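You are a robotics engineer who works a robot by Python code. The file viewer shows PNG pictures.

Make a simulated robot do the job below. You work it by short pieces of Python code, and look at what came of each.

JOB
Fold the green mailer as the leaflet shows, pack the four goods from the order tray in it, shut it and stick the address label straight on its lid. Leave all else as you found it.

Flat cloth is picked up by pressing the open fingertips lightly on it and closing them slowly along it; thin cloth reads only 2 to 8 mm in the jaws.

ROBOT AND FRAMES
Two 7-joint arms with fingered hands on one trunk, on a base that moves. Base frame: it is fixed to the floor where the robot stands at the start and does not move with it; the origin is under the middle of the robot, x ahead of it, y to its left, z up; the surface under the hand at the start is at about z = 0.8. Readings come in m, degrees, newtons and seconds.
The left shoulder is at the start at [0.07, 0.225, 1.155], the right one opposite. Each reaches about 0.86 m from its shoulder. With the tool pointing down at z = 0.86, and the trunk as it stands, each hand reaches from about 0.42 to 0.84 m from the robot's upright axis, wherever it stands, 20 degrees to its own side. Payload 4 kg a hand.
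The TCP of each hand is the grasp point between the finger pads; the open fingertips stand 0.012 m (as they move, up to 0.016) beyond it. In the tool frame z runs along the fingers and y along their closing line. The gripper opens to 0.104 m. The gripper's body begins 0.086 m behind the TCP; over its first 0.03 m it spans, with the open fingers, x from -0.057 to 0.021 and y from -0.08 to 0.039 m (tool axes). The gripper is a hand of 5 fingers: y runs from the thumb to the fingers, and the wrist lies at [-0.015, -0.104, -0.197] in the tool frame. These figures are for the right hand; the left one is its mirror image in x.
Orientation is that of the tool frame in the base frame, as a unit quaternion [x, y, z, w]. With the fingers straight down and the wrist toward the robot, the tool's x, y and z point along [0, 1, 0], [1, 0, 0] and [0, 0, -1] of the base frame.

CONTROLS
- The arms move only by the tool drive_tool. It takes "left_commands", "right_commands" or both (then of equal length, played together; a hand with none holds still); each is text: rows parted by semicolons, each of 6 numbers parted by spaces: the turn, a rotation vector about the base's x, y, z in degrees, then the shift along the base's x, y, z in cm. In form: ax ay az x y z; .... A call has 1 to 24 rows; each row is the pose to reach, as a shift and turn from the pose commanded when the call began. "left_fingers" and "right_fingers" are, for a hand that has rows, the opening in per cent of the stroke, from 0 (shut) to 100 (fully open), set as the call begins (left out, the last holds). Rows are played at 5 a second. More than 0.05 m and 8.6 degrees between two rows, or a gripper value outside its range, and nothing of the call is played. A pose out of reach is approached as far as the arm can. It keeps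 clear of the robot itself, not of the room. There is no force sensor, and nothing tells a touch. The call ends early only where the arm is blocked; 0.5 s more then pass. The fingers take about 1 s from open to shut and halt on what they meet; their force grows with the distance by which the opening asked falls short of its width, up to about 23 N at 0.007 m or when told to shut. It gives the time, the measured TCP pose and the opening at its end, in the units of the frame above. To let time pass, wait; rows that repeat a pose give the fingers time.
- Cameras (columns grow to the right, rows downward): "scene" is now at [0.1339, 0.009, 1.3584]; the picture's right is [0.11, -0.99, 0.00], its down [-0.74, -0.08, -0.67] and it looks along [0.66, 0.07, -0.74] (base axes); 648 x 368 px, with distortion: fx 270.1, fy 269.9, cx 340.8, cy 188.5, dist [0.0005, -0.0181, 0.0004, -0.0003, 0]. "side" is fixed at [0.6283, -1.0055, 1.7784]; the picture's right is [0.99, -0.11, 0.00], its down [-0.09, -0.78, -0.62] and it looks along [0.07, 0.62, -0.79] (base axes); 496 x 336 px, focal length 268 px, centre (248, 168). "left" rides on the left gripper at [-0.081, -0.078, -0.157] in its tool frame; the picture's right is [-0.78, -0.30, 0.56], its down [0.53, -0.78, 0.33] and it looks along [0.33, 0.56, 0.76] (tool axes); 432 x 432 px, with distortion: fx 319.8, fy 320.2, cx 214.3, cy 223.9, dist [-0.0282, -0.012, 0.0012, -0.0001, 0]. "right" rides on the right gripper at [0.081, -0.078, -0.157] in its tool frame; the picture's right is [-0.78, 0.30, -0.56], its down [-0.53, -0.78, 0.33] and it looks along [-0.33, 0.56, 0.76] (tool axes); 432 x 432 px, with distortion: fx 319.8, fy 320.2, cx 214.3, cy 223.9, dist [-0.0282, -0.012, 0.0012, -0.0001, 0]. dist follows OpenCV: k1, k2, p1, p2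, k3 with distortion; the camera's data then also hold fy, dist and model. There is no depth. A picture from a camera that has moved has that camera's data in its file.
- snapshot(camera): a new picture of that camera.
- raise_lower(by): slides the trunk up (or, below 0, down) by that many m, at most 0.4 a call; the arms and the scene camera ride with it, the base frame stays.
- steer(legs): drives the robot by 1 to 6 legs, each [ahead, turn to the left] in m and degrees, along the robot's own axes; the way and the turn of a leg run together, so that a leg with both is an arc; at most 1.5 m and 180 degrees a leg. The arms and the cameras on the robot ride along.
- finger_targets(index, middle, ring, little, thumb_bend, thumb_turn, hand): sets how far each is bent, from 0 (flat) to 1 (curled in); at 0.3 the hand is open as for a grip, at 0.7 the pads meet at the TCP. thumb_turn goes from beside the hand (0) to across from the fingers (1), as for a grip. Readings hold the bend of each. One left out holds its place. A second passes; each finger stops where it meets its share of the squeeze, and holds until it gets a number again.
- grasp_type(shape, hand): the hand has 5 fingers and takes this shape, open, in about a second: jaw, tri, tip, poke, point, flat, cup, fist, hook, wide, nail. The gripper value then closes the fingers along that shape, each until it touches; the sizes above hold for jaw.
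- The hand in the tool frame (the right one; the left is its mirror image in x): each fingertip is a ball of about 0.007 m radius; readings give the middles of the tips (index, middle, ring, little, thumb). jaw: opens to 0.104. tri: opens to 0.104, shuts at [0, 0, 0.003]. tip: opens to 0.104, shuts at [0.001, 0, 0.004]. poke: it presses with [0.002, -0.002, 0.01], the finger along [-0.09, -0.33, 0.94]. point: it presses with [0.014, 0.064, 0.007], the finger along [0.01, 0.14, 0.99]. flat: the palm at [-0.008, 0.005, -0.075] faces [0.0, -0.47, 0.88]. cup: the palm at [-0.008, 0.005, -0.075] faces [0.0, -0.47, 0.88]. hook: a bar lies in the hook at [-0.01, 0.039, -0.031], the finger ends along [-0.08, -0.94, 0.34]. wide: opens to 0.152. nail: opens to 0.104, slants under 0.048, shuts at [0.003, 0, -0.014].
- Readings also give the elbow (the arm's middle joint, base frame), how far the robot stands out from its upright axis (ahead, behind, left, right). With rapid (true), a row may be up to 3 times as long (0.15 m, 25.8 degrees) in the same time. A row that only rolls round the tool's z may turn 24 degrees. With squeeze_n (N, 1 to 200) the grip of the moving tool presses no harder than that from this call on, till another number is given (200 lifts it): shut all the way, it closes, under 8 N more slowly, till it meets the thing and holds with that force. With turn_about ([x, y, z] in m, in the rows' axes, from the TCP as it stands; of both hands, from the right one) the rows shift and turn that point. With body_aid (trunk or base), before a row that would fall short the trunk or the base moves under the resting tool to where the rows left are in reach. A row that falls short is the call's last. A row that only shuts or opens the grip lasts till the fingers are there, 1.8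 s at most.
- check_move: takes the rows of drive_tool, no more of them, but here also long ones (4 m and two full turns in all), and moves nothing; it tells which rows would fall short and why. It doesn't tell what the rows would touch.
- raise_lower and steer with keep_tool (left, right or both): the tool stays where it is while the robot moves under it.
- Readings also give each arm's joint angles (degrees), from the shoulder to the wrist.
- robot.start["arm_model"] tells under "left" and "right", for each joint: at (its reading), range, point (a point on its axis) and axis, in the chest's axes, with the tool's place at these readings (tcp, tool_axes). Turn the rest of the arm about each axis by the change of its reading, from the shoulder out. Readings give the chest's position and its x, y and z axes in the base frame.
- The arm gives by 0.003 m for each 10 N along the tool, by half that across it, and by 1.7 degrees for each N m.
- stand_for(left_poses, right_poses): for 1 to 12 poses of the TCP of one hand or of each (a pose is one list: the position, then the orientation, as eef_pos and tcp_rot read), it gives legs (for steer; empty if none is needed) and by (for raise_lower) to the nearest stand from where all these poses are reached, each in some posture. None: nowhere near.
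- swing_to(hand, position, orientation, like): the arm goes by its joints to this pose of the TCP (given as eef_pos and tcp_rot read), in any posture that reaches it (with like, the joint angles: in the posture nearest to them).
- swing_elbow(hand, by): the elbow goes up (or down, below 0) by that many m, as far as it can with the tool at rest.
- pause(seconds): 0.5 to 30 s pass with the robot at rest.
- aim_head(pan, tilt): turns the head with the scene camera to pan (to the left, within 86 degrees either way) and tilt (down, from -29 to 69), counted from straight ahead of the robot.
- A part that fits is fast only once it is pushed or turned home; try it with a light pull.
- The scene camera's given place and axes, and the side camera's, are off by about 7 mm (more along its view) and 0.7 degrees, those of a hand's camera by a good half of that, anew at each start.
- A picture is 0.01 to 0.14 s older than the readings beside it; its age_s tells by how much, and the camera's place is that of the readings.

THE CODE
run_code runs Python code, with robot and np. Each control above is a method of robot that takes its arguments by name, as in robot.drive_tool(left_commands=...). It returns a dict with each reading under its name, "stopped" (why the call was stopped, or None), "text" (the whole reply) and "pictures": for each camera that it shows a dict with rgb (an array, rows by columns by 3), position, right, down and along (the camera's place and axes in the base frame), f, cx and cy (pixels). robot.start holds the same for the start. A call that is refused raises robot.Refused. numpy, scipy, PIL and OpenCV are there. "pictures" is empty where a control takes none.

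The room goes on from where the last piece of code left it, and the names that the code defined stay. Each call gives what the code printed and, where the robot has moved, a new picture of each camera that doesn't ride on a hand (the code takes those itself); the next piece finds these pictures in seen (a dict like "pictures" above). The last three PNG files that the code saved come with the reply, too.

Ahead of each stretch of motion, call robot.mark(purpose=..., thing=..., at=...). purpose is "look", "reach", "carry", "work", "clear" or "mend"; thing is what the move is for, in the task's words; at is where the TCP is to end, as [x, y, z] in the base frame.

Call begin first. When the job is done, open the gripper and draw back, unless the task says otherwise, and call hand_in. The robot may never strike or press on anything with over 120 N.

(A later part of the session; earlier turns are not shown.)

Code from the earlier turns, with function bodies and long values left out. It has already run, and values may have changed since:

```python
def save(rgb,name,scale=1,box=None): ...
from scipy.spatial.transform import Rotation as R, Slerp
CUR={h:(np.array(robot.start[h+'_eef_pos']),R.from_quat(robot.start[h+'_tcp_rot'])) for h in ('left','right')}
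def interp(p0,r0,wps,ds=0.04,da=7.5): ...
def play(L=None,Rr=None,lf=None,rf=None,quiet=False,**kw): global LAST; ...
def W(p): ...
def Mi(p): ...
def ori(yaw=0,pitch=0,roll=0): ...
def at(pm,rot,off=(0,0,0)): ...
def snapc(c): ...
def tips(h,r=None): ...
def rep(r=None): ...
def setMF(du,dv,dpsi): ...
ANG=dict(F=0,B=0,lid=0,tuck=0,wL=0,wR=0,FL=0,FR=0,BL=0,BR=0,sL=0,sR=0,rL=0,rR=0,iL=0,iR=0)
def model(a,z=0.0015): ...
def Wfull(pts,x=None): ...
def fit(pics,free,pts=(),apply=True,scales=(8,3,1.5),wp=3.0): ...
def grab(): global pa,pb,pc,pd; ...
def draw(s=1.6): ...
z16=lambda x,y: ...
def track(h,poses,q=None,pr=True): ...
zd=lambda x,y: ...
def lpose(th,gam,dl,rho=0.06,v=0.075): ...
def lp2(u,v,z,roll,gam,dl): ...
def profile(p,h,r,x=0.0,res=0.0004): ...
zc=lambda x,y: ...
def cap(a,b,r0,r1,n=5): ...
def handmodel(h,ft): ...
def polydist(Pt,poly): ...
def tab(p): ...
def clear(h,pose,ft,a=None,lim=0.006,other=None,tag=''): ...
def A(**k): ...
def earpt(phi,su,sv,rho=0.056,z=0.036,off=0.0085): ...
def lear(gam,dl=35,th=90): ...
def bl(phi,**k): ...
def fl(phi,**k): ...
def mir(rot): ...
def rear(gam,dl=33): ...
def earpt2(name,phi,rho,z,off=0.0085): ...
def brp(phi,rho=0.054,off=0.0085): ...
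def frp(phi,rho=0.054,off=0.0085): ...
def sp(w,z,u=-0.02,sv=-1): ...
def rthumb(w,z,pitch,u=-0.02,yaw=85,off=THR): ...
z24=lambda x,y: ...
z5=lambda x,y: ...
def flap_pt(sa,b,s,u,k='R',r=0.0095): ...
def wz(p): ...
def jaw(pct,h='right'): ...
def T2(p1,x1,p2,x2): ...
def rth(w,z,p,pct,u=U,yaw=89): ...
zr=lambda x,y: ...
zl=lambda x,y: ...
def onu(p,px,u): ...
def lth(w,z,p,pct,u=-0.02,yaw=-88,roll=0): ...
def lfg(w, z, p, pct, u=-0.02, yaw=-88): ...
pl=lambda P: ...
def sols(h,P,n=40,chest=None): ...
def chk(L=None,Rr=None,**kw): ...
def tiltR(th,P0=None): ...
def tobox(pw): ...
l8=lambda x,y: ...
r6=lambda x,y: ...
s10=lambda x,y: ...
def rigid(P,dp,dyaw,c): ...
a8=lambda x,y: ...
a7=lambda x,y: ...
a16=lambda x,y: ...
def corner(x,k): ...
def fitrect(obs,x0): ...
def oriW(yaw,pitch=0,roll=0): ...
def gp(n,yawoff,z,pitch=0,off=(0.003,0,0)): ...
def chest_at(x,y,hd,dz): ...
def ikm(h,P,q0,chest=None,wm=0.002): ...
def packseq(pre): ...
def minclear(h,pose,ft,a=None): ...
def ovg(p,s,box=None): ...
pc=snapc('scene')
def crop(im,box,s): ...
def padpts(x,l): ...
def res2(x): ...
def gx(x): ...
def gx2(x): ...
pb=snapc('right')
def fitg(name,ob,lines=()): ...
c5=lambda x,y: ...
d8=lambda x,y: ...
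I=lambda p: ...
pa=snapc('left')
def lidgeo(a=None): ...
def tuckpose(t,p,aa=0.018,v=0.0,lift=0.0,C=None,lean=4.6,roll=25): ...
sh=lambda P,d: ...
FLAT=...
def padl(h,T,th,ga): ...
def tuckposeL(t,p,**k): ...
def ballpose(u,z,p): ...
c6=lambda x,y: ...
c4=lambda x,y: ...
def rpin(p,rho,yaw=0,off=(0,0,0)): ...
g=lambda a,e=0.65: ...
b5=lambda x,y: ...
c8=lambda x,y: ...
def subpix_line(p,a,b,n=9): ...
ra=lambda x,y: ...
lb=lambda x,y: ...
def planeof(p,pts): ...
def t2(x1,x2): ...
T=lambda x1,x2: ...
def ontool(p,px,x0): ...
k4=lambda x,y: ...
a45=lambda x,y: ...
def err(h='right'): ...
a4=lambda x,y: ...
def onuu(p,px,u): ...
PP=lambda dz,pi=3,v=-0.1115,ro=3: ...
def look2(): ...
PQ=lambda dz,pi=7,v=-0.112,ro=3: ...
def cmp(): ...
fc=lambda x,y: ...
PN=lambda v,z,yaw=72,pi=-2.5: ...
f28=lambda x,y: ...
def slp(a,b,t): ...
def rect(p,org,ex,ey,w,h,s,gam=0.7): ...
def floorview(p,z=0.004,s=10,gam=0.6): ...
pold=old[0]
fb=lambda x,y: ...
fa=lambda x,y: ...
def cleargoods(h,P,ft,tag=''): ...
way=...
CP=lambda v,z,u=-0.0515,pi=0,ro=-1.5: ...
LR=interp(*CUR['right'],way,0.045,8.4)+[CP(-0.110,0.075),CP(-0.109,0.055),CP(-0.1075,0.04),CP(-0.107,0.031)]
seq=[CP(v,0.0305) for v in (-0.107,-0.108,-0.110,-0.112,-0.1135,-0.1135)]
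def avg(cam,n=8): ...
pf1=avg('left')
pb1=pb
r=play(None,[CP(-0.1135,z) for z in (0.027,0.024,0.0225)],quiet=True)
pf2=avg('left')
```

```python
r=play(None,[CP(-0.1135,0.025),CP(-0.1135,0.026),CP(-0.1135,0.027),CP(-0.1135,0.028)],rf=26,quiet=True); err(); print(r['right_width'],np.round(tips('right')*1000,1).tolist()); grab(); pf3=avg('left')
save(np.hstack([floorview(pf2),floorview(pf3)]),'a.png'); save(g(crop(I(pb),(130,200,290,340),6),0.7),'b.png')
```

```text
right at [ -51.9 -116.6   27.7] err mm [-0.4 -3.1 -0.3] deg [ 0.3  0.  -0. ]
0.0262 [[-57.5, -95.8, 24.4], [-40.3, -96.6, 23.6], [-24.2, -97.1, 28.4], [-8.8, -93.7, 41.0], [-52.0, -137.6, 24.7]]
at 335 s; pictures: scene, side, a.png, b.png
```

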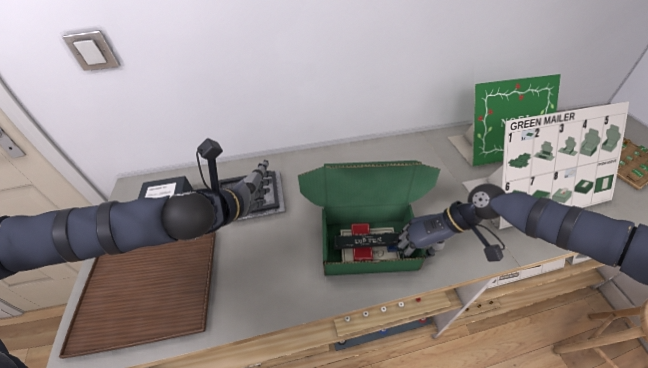

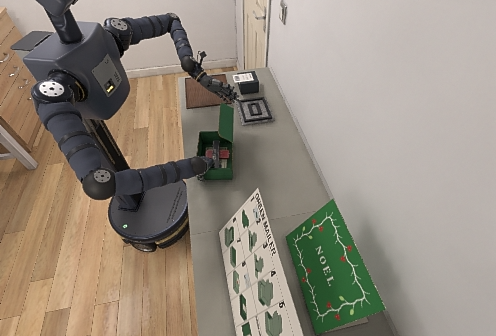

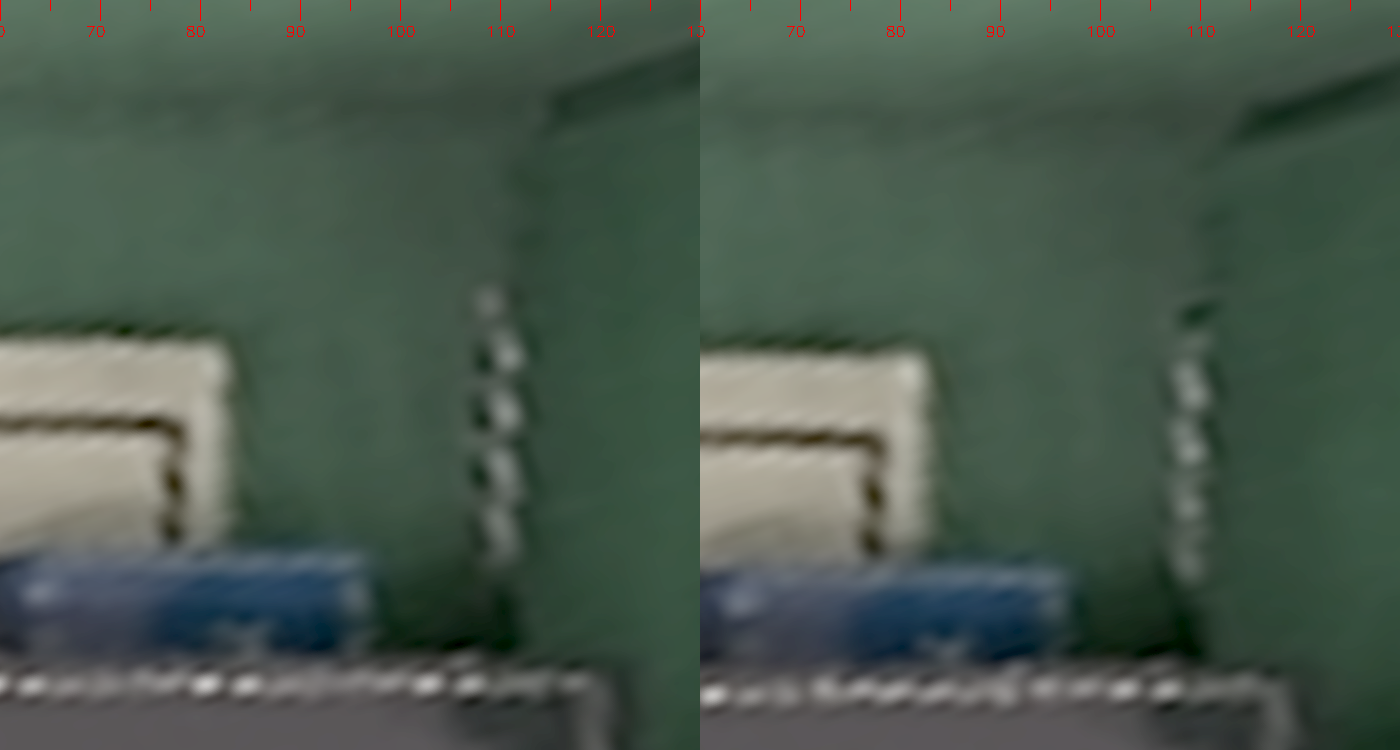

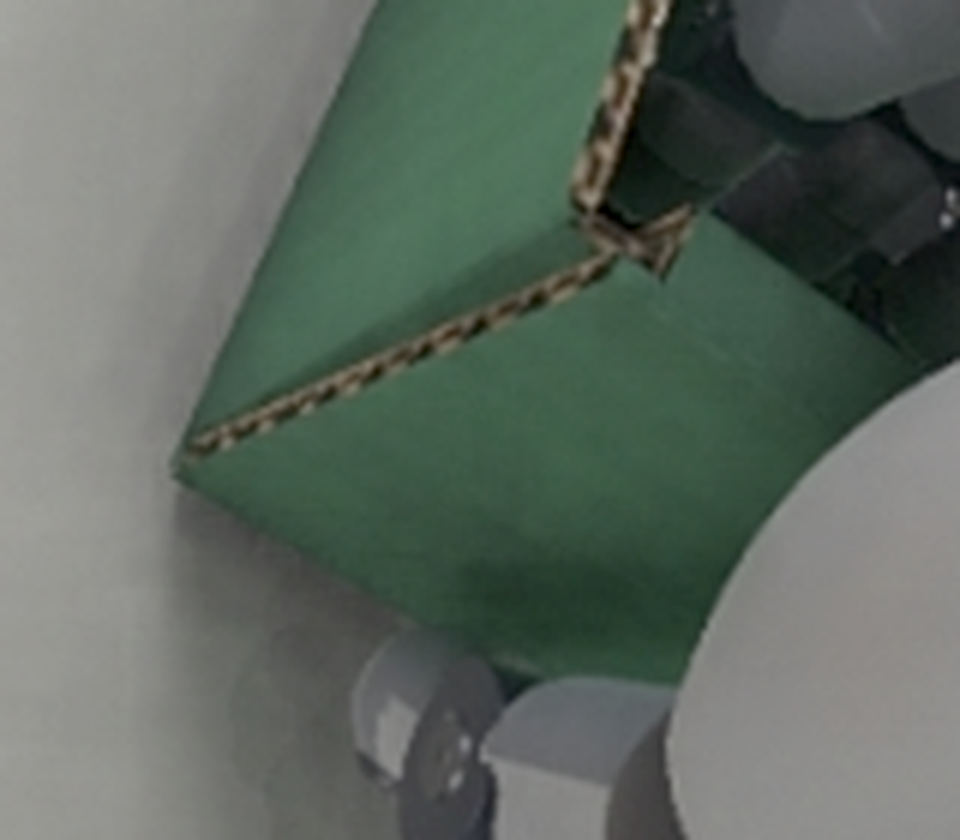

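```python
FLAT['right']=np.array([[11.3,94.5,-23],[-11.2,105,-18.6],[-33,97,-23.5],[-54,72,-32],[41,55.7,-47]])/1000; FLAT['left']=FLAT['right']*[-1,1,1]
ANG.update(sR=89.5,rR=89,iR=90,B=88,lid=-1,tuck=57); setMF(0,-0.0008,0)
def wingangle(h,P,a=None,ft=None,hi=125):
    a=dict(a or ANG); k='w'+h[0].upper(); nm,C,Rr=handmodel(h,FLAT[h] if ft is None else ft); Pw=P[0]+P[1].apply(C)
    last=None
    for ph in np.arange(hi,-1,-1.0):
        a[k]=ph; d=polydist(Pw,Wfull(model(a)[k]))-Rr-0.0015
        if d.min()<0:
            j=d.argmin(); Hh,E=lidgeo(a); e=(E-Hh)/np.linalg.norm(E-Hh); q=Mi(Pw[j]); s_=(q[[0,2]]-Hh)@e
            dd=np.hypot((q[[0,2]]-Hh)@np.array([-e[1],e[0]]),abs(q[1])-0.1075)
            return '%s=%d %s s%.0f d%.0f'%(k,ph,nm[j],s_*1000,dd*1000)
    return '%s free %.0f'%(k,d.min()*1000)
print(np.round(model(ANG)['wR']*1000))
for th in (32,20):
  print('theta',th)
  for T in [(0.114,0.18,0.14),(0.114,0.166,0.14),(0.10,0.165,0.14),(0.095,0.155,0.14),(0.092,0.14,0.14),(0.09,0.13,0.14),(0.09,0.12,0.14),(0.09,0.115,0.14)]:
    P=padl('right',T,th,35); print(T,wingangle('right',P),end=' | '); a=A(wR=140); clear('right',P,FLAT['right'],a,lim=0.008)
```

```text
[[  80. -108.   76.]
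 [  80. -122.   80.]
 [  81. -140.   94.]
 [  82. -158.  116.]
 [  83. -172.  140.]
 [  86. -172.  195.]
 [  87. -108.  218.]]
theta 32
(0.114, 0.18, 0.14) wR free 12 |  
(0.114, 0.166, 0.14) wR free 4 |  
(0.1, 0.165, 0.14) wR=4 mid s78 d70 |  
(0.095, 0.155, 0.14) wR=19 ring s64 d71 |  
(0.092, 0.14, 0.14) wR=38 thT s139 d33 |  
(0.09, 0.13, 0.14) wR=59 thT s139 d26 |  
(0.09, 0.12, 0.14) wR=88 thT s139 d19 |  lid/idx 5; lid/idxT 1; lid/midT 6; wR/idx 5; wR/idxT 1; wR/midT 6
(0.09, 0.115, 0.14) wR=125 idxT s90 d7 |  lid/idx 0; lid/idxT -1; lid/mid 4; lid/midT 2; lid/thT 8; wR/idx 0; wR/idxT -1; wR/mid 4; wR/midT 2; wR/thT 6
theta 20
(0.114, 0.18, 0.14) wR free 11 |  
(0.114, 0.166, 0.14) wR=4 ring s65 d73 |  
(0.1, 0.165, 0.14) wR=13 ring s58 d68 |  
(0.095, 0.155, 0.14) wR=27 ring s64 d66 |  
(0.092, 0.14, 0.14) wR=56 litT s47 d58 |  
(0.09, 0.13, 0.14) wR=69 thT s139 d22 |  
(0.09, 0.12, 0.14) wR=104 thT s139 d17 |  lid/idx 4; lid/idxT 3; lid/mid 8; lid/midT 6; lid/thT 7; wR/idx 4; wR/idxT 3; wR/mid 8; wR/midT 6; wR/thT 6
(0.09, 0.115, 0.14) wR=125 idx s96 d9 |  lid/idx -1; lid/idxT 0; lid/mid 3; lid/midT 2; lid/thT 6; wR/idx -1; wR/idxT 0; wR/mid 3; wR/midT 2; wR/thT 3
at 335 s; pictures: none, as the robot has not moved
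```

```python
WR=padl('right',(0.112,0.24,0.128),32,35)
upr=[CP(-0.1115,0.04),CP(-0.111,0.07),CP(-0.112,0.10)]
way=[(W((-0.045,-0.125,0.13)),slp(ori(90,0,-1.5),WR[1],0.15)),(W((-0.025,-0.175,0.165)),slp(ori(90,0),WR[1],0.55)),WR]
LR=interp(*upr[-1],way,0.045,8.4); print(len(LR))
for i,P in enumerate(upr): clear('right',P,jaw(26),lim=0.005,tag='u%d'%i); cleargoods('right',P,jaw(26))
for i,P in enumerate(LR): clear('right',P,jaw(26),lim=0.015,tag=str(i))
for pc_ in (26,60,100): clear('right',WR,jaw(pc_),lim=0.02,tag='end')
clear('right',WR,FLAT['right'],lim=0.02,tag='flat')
rr=chk(None,upr+LR)
if 'every row' in rr['text']:
    robot.mark(purpose='reach',thing='wings of the lid',at=WR[0].tolist())
    r=play(None,upr+LR)
    LAST=robot.grasp_type(shape='flat',hand='right')
    grab(); pf4=avg('left'); save(np.hstack([floorview(pf3),floorview(pf4)]),'c.png'); draw()
```

```text
18
u0 sR/thT 4
 goods: pen/ring 9; pen/ringT 4
u1 sR/thT 4
 goods: 
u2 
 goods: 
0 
1 
2 
3 
4 
5 
6 
7 
8 
9 
10 
11 
12 
13 
14 
15 
16 
17 
end 
end 
end 
flat 
every row is in reach
t 339.6 stopped None
  left [0.6107 0.0155 1.0061] err mm [ 1.  -0.4  0.1] deg [-0.2  0.  -0.3] w 0.0961 q [58.3, 67.8, -83.2, 129.2, 16.6, -43.9, 162.6]
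  right [ 0.5744 -0.3569  0.9732] err mm [-0.1 -1.8 -0.7] deg [ 0.3  0.1 -0.3] w 0.0264 q [76.6, 63.8, -101.9, 91.7, 139.9, -23.1, 28.6]
at 341 s; pictures: scene, side, c.png, a.png, b.png
```

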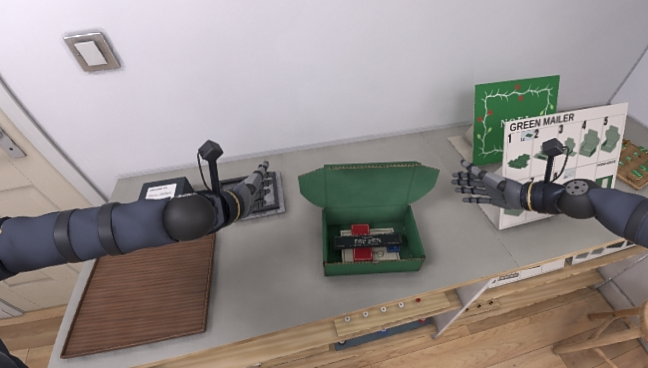

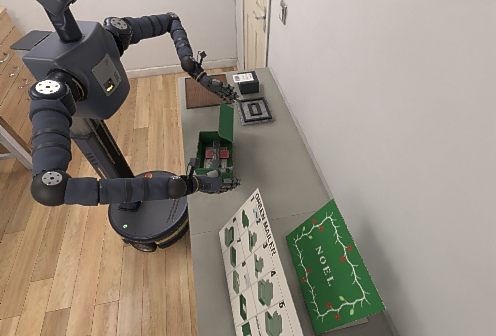

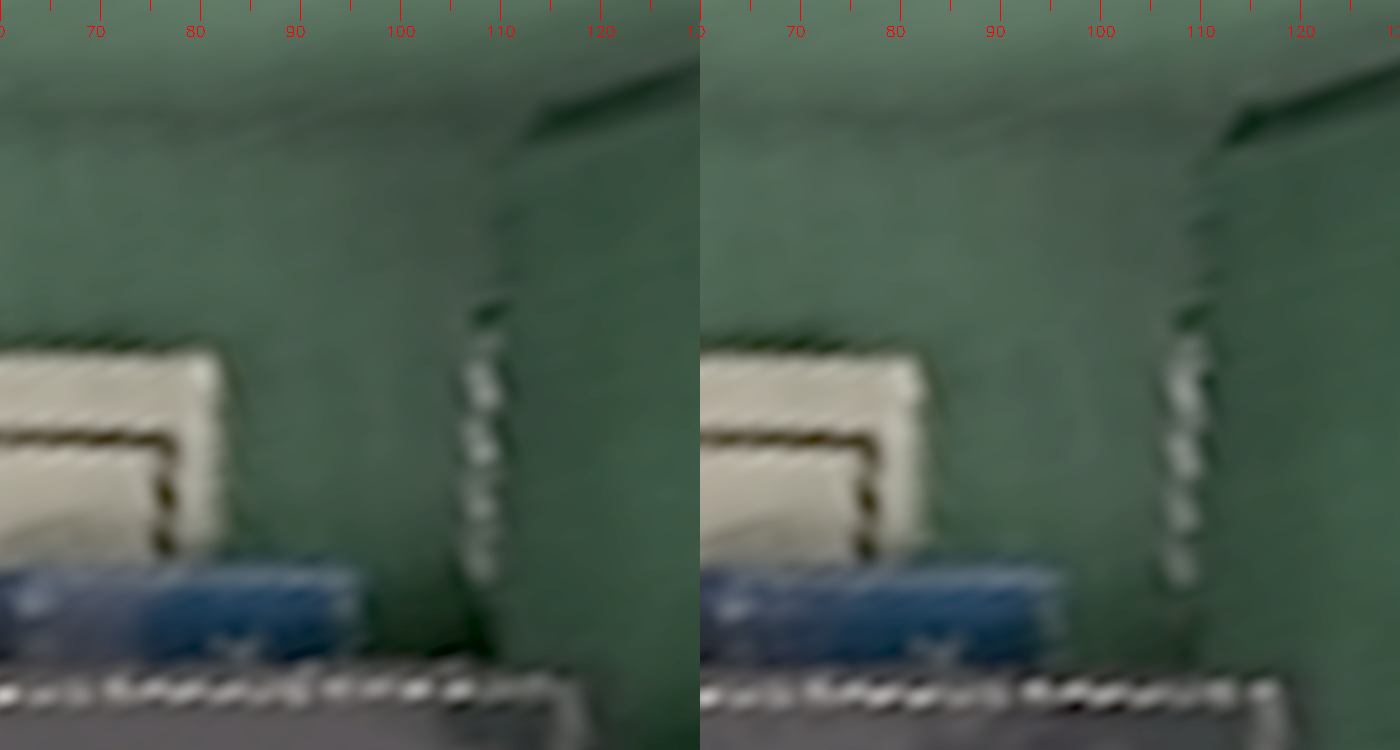

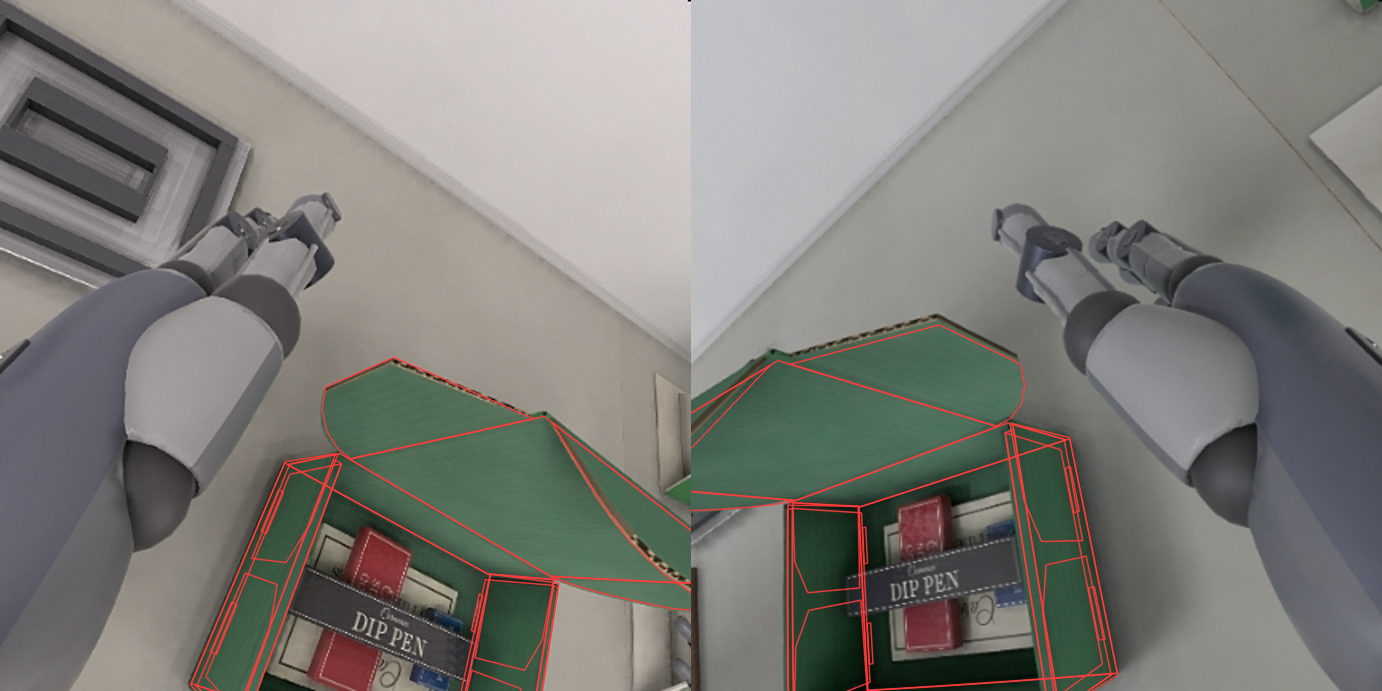

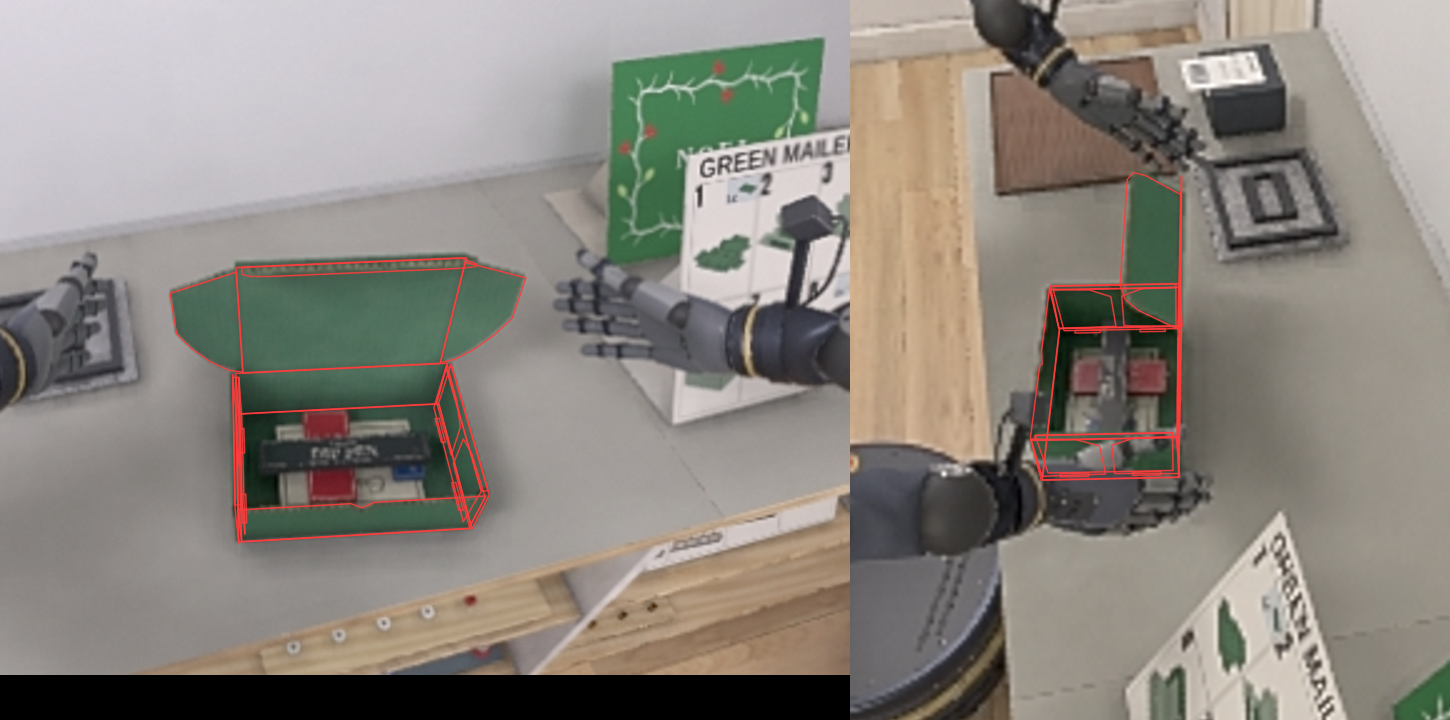

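```python
def gap(h,P,a=None,k=None):
    a=a or ANG; nm,C,Rr=handmodel(h,FLAT[h]); Pw=P[0]+P[1].apply(C); d=polydist(Pw,Wfull(model(a)[k or 'w'+h[0].upper()]))-Rr-0.001
    return {p:round(d[nm==p].min()*1000,1) for p in dict.fromkeys(nm[d<d.min()+0.005])}
for T in ((0.114,0.170,0.145),(0.118,0.165,0.145),(0.118,0.165,0.14)): print('L',T,gap('left',padl('left',T,22,35)))
for T in ((0.116,0.163,0.128),(0.12,0.158,0.128)): print('R',T,gap('right',padl('right',T,32,35)))
for T in [(0.105,0.155,0.128),(0.10,0.15,0.128),(0.095,0.14,0.128),(0.092,0.13,0.128),(0.09,0.125,0.128),(0.09,0.12,0.128)]:
    P=padl('right',T,32,35); print(T,wingangle('right',P),end=' | '); clear('right',P,FLAT['right'],A(wR=140),lim=0.008)
Lq=[padl('left',T,22,35) for T in ((0.115,0.165,0.143),(0.08,0.155,0.143),(0.05,0.135,0.147),(0.04,0.112,0.155),(-0.015,0.112,0.112))]
Rq=[padl('right',T,32,35) for T in ((0.118,0.16,0.128),(0.09,0.12,0.128))]+[padl('right',T,24,35) for T in ((0.05,0.15,0.147),(0.04,0.112,0.155),(-0.015,0.112,0.112))]
chk(Lq,Rq); q=track('left',Lq); q=track('right',Rq)
```

```text
L (0.114, 0.17, 0.145) {np.str_('mid'): np.float64(5.3), np.str_('ring'): np.float64(1.8), np.str_('ringT'): np.float64(6.0)}
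L (0.118, 0.165, 0.145) {np.str_('idx'): np.float64(4.6), np.str_('mid'): np.float64(3.7), np.str_('ring'): np.float64(0.4)}
L (0.118, 0.165, 0.14) {np.str_('idx'): np.float64(4.0), np.str_('mid'): np.float64(3.7), np.str_('ring'): np.float64(0.5)}
R (0.116, 0.163, 0.128) {np.str_('th'): np.float64(0.3), np.str_('thT'): np.float64(1.4)}
R (0.12, 0.158, 0.128) {np.str_('th'): np.float64(-1.5)}
(0.105, 0.155, 0.128) wR=24 th s133 d51 |  
(0.1, 0.15, 0.128) wR=33 th s133 d48 |  
(0.095, 0.14, 0.128) wR=49 th s133 d42 |  
(0.092, 0.13, 0.128) wR=65 th s133 d36 |  
(0.09, 0.125, 0.128) wR=74 th s132 d35 |  lid/idxT 6; wR/idxT 6
(0.09, 0.12, 0.128) wR=89 thT s127 d19 |  lid/idx 5; lid/idxT 2; lid/midT 6; wR/idx 5; wR/idxT 2; wR/midT 6
every row is in reach
[ 59  53 -84 124  15 -52 163] e0.000 elbow [-0.17  0.54  0.33] wrist [-0.101  0.238  0.298]
[ 56  52 -84 129  10 -58 166] e0.000 elbow [-0.17  0.54  0.32] wrist [-0.136  0.228  0.298]
[ 55  48 -85 133   7 -65 168] e0.000 elbow [-0.16  0.52  0.31] wrist [-0.166  0.208  0.302]
[ 56  43 -85 133   8 -71 168] e0.000 elbow [-0.15  0.5   0.3 ] wrist [-0.176  0.185  0.31 ]
[ 44  41 -88 136  -7 -74 170] e0.000 elbow [-0.18  0.49  0.26] wrist [-0.231  0.185  0.267]
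[  91   55 -121  100  138   -8   40] e0.000 elbow [-0.31 -0.41  0.44] wrist [-0.082 -0.27   0.283]
[ 100   50 -134  108  142    4   41] e0.000 elbow [-0.29 -0.4   0.47] wrist [-0.11  -0.23   0.283]
[ 110   55 -145  120  159   15   28] e0.000 elbow [-0.32 -0.41  0.5 ] wrist [-0.163 -0.231  0.302]
[ 111   49 -145  125  162   22   29] e0.003 elbow [-0.3  -0.4   0.51] wrist [-0.173 -0.195  0.307]
[ 101   55 -145  130  156   30   25] e0.000 elbow [-0.32 -0.42  0.47] wrist [-0.228 -0.193  0.267]
at 341 s; pictures: scene, side
```

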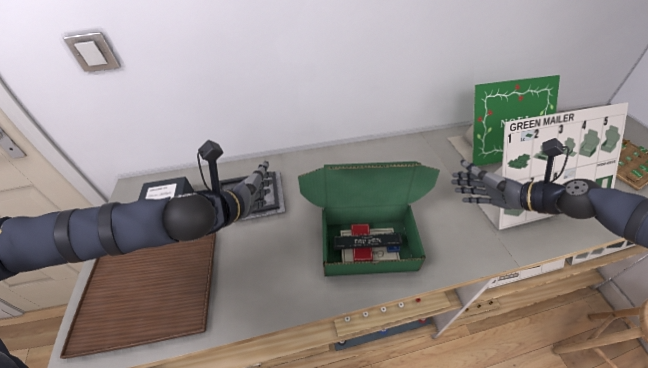

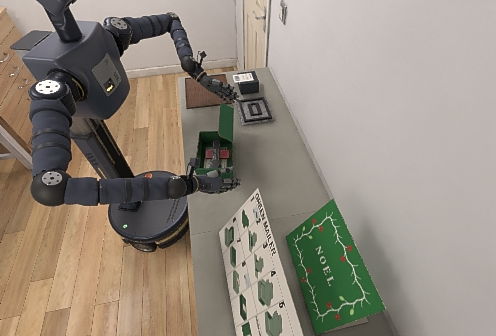

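```python
print(gap('right',padl('right',(0.117,0.159,0.153),32,35)),gap('left',padl('left',(0.118,0.164,0.152),22,35)))
for T in [(0.105,0.152,0.153),(0.099,0.146,0.153),(0.095,0.135,0.153),(0.092,0.125,0.153),(0.092,0.118,0.153)]:
    P=padl('right',T,32,35); print(T,wingangle('right',P),end=' | '); clear('right',P,FLAT['right'],A(wR=140),lim=0.008)
pr_=lambda u,v,z=0.153,th=32,ga=35:padl('right',(u,v,z),th,ga)
pl_=lambda u,v,z=0.152,th=22,ga=35:padl('left',(u,v,z),th,ga)
Rq=[pr_(0.115,0.205,0.142),pr_(0.117,0.177,0.151),pr_(0.117,0.164),pr_(0.116,0.157),pr_(0.113,0.154),pr_(0.106,0.150)]
Lq=[pl_(0.112,0.208,0.156),pl_(0.117,0.18),pl_(0.118,0.168),pl_(0.118,0.162),pl_(0.118,0.161),pl_(0.118,0.161)]
robot.mark(purpose='work',thing='wings of the lid',at=pr_(0.092,0.118)[0].tolist())
r=play(Lq,Rq,quiet=True); err('left'); err(); rep(); grab(); draw()
```

```text
{np.str_('mid'): np.float64(3.5), np.str_('ring'): np.float64(0.4)} {np.str_('mid'): np.float64(2.6), np.str_('ring'): np.float64(-0.7)}
(0.105, 0.152, 0.153) wR=30 litT s61 d67 |  
(0.099, 0.146, 0.153) wR=39 litT s60 d65 |  
(0.095, 0.135, 0.153) wR=49 litT s60 d59 |  
(0.092, 0.125, 0.153) wR=59 litT s60 d54 |  lid/idxT 6; wR/idxT 6
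(0.092, 0.118, 0.153) wR=66 litT s60 d50 |  lid/idx 3; lid/idxT 1; lid/mid 7; lid/midT 5; tuck/thT 5; wR/idx 3; wR/idxT 1; wR/mid 7; wR/midT 5
left at [ 44.4  98.7 198.3] err mm [ 1.  -0.4  0.4] deg [ 0.1 -0.2  0.4]
right at [  23.1 -106.   198.8] err mm [ 1.3 -4.  -0.1] deg [-0.2 -0.3 -0.7]
left tips M [[122.0, 158.0, 177.9], [120.2, 162.5, 152.6], [98.5, 155.1, 226.4]] tool [[-11.7, 95.9, -24.8], [10.9, 106.8, -19.3], [-39.7, 55.6, -47.2]] [0.0, 0.0, 0.0, 0.0, 0.71, 0.0]
right tips M [[109.5, -148.5, 178.8], [107.7, -156.8, 154.3], [86.5, -152.3, 226.6]] tool [[12.8, 95.0, -22.2], [-10.7, 105.8, -20.2], [39.7, 56.3, -46.8]] [0.0, 0.0, 0.0, 0.01, 0.7, 0.0]
at 342 s; pictures: scene, side, a.png, b.png
```

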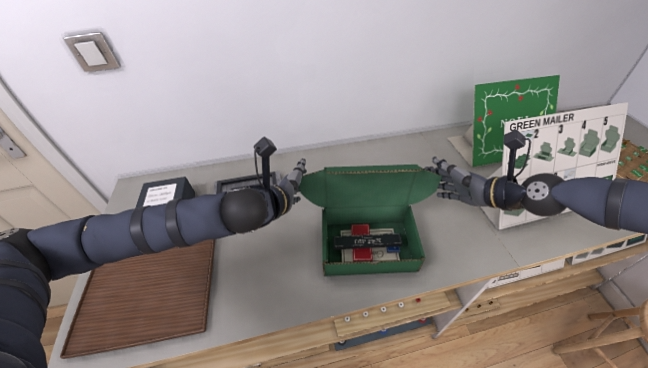

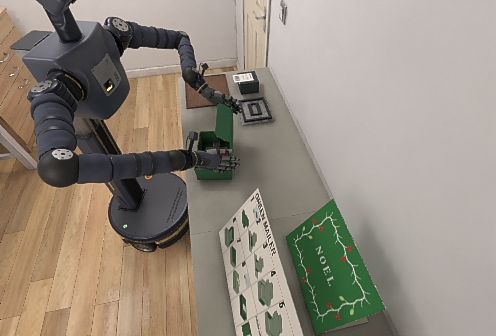

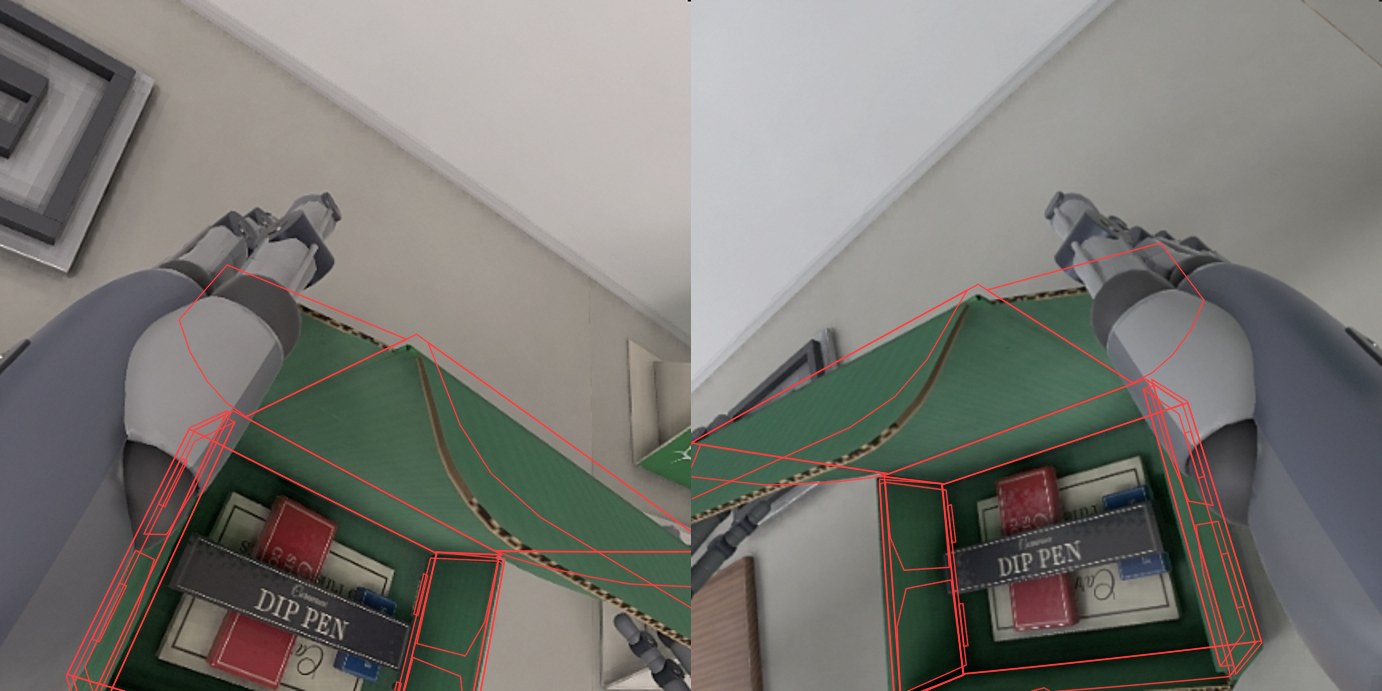

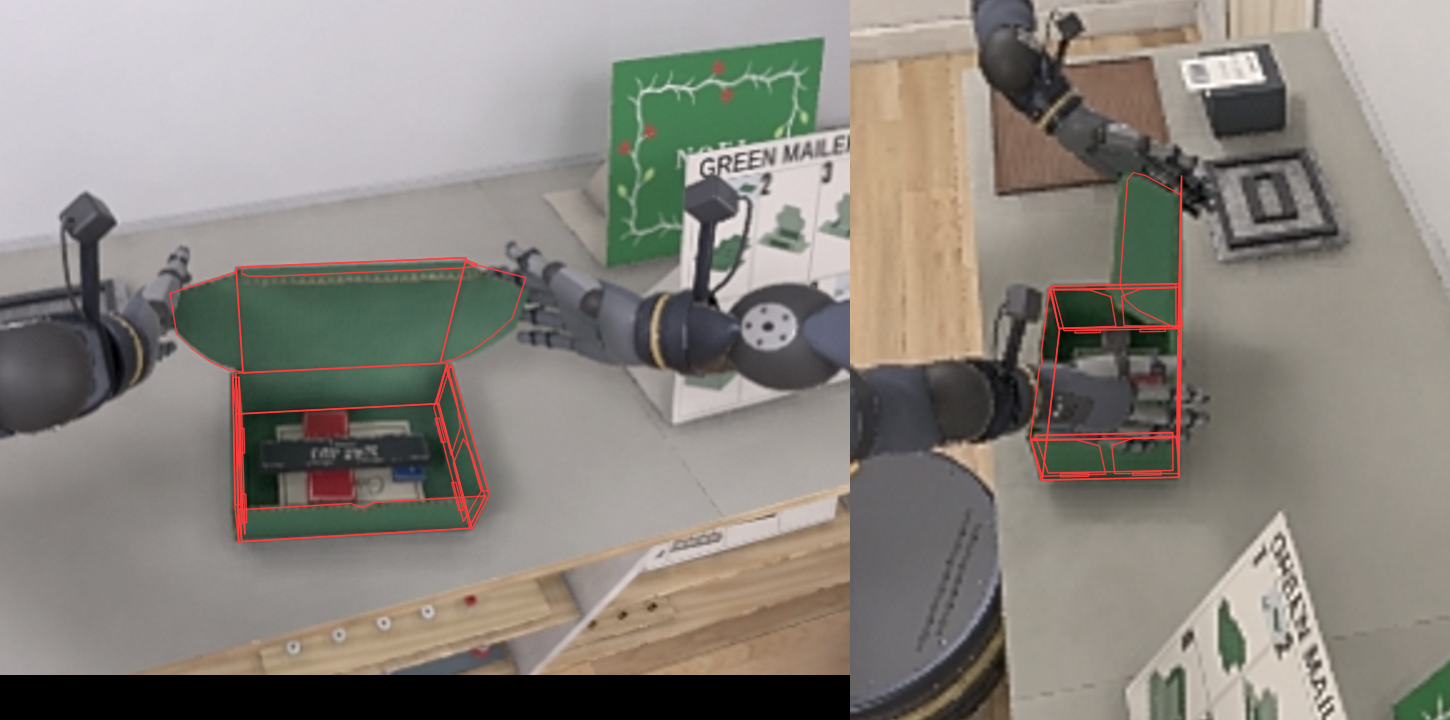

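```python
ANG.update(lid=2,B=89.5,wR=5,wL=2)
d=fit([pa,pb,pc,pd],['lid','B','wR','wL','tuck'],scales=(5,3,1.5)); draw()
save(g(crop(I(pc),(275,140,475,285),7),0.7),'c.png'); print(gap('right',(np.array(LAST['right_eef_pos']),R.from_quat(LAST['right_tcp_rot']))),gap('left',(np.array(LAST['left_eef_pos']),R.from_quat(LAST['left_tcp_rot']))))
```

```text
{'lid': 0.1, 'B': 88.7, 'wR': 12.6, 'wL': -5.3, 'tuck': 59.6}
box in table frame [-31.9   2.6] -10.4
{np.str_('mid'): np.float64(4.0), np.str_('ring'): np.float64(3.3), np.str_('lit'): np.float64(6.8), np.str_('litT'): np.float64(2.4)} {np.str_('mid'): np.float64(-0.3), np.str_('ring'): np.float64(-3.6)}
at 342 s; pictures: a.png, b.png, c.png
```

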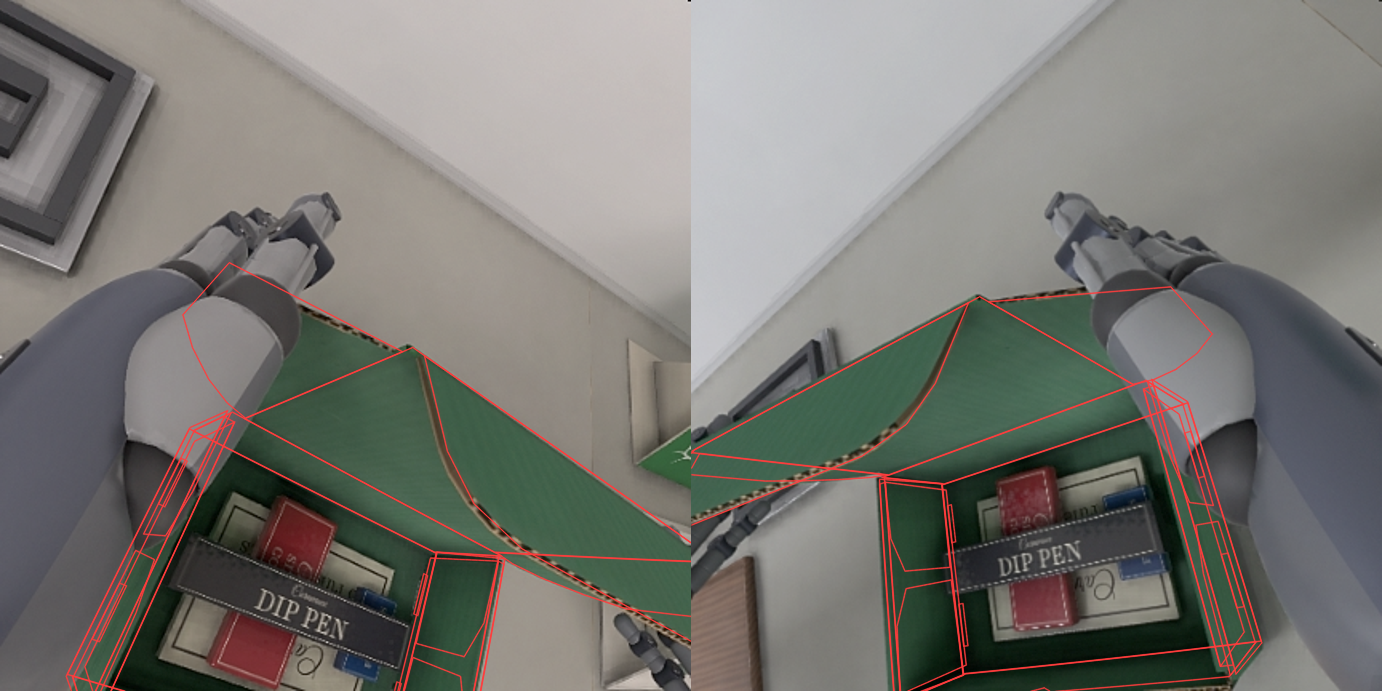

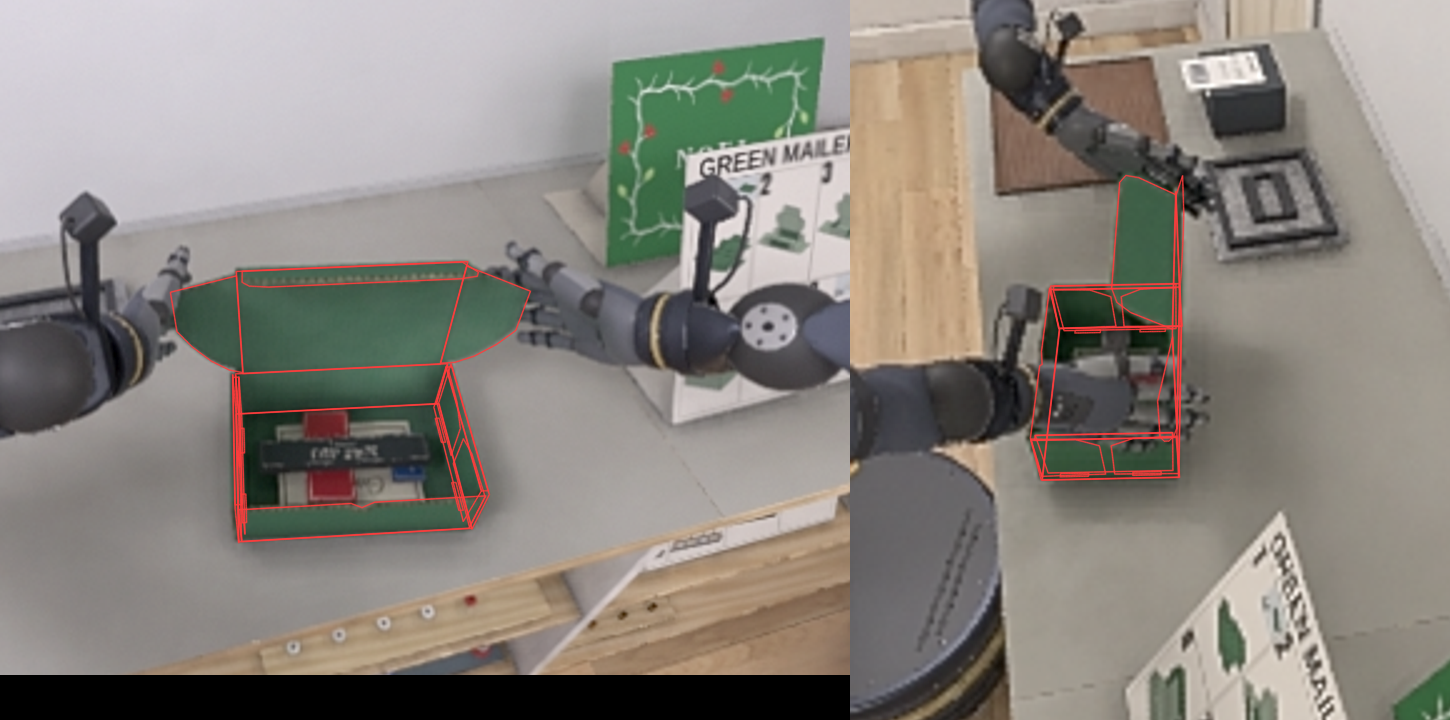

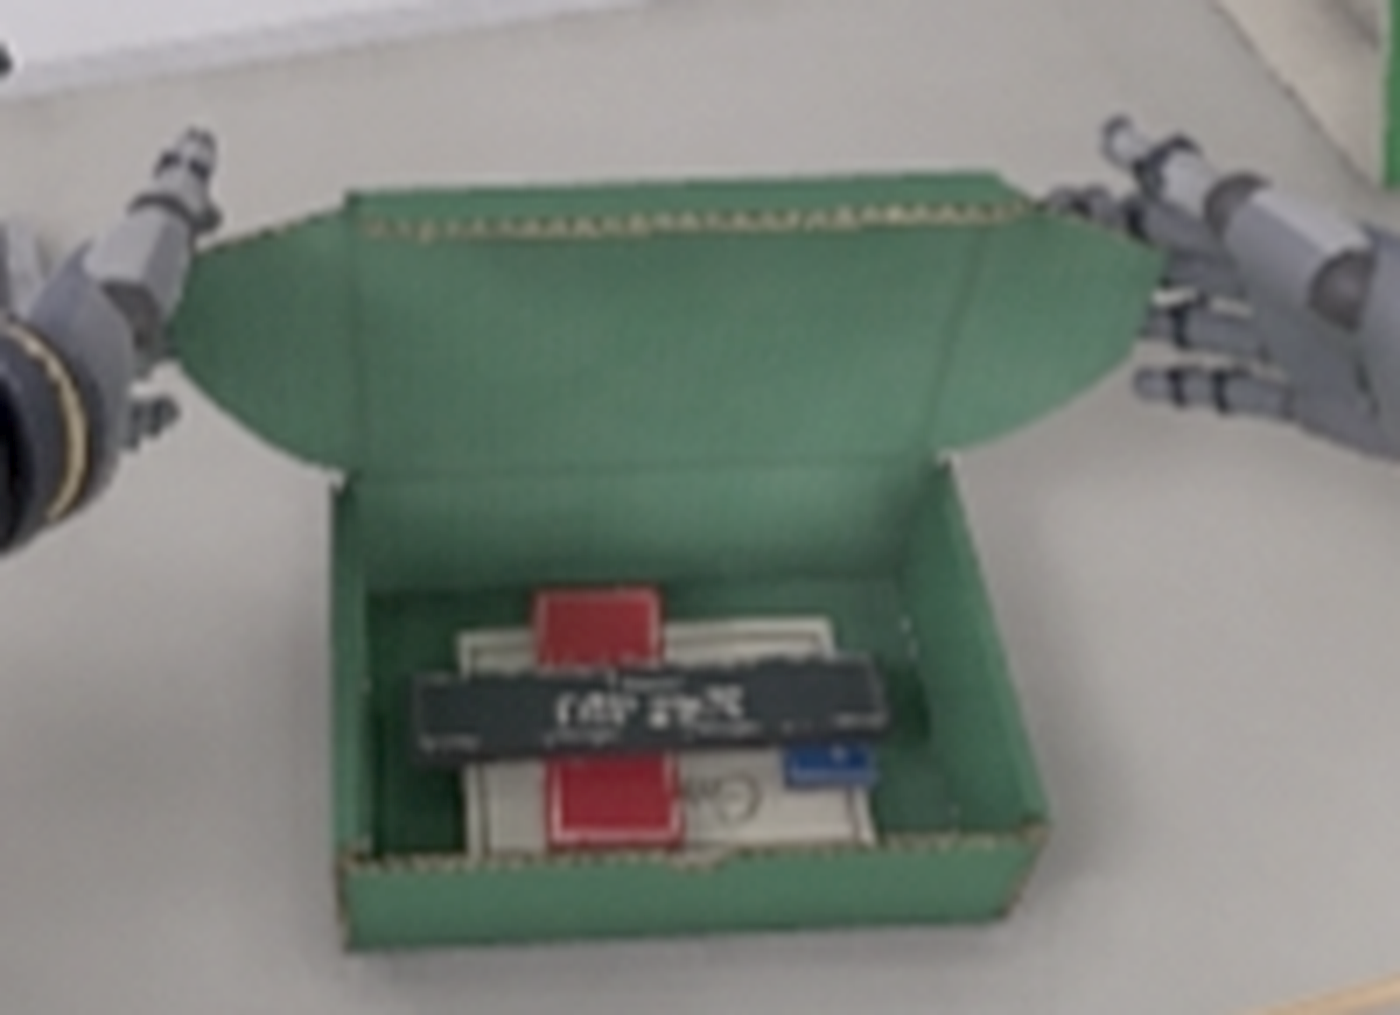

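```python
Rq=[pr_(0.103,0.148),pr_(0.099,0.144),pr_(0.096,0.139),pr_(0.093,0.134)]
Lq=[pl_(0.114,0.161),pl_(0.112,0.161),pl_(0.112,0.161),pl_(0.112,0.161)]
r=play(Lq,Rq,quiet=True); err('left'); err(); rep(); grab(); ANG.update(wR=42,wL=2); draw()
save(g(crop(I(pc),(275,140,475,285),7),0.7),'c.png')
```

```text
left at [ 37.7  99.8 198.1] err mm [0.3 0.7 0.2] deg [ 0.7 -0.2  0.7]
right at [ 10.7 -90.4 197.5] err mm [ 1.9 -4.4 -1.4] deg [-0.2 -0.3 -0.9]
left tips M [[114.9, 159.7, 178.3], [112.1, 163.4, 153.5], [91.6, 156.2, 226.7]] tool [[-11.7, 95.9, -24.8], [10.9, 105.4, -18.8], [-39.7, 55.6, -47.2]] [0.0, 0.0, 0.0, 0.0, 0.71, 0.0]
right tips M [[97.4, -135.2, 177.5], [93.4, -137.4, 152.8], [74.0, -136.8, 225.2]] tool [[12.4, 95.8, -24.0], [-10.5, 103.2, -16.7], [39.7, 56.3, -46.8]] [0.0, 0.02, 0.0, 0.0, 0.7, 0.0]
at 344 s; pictures: scene, side, a.png, b.png, c.png
```

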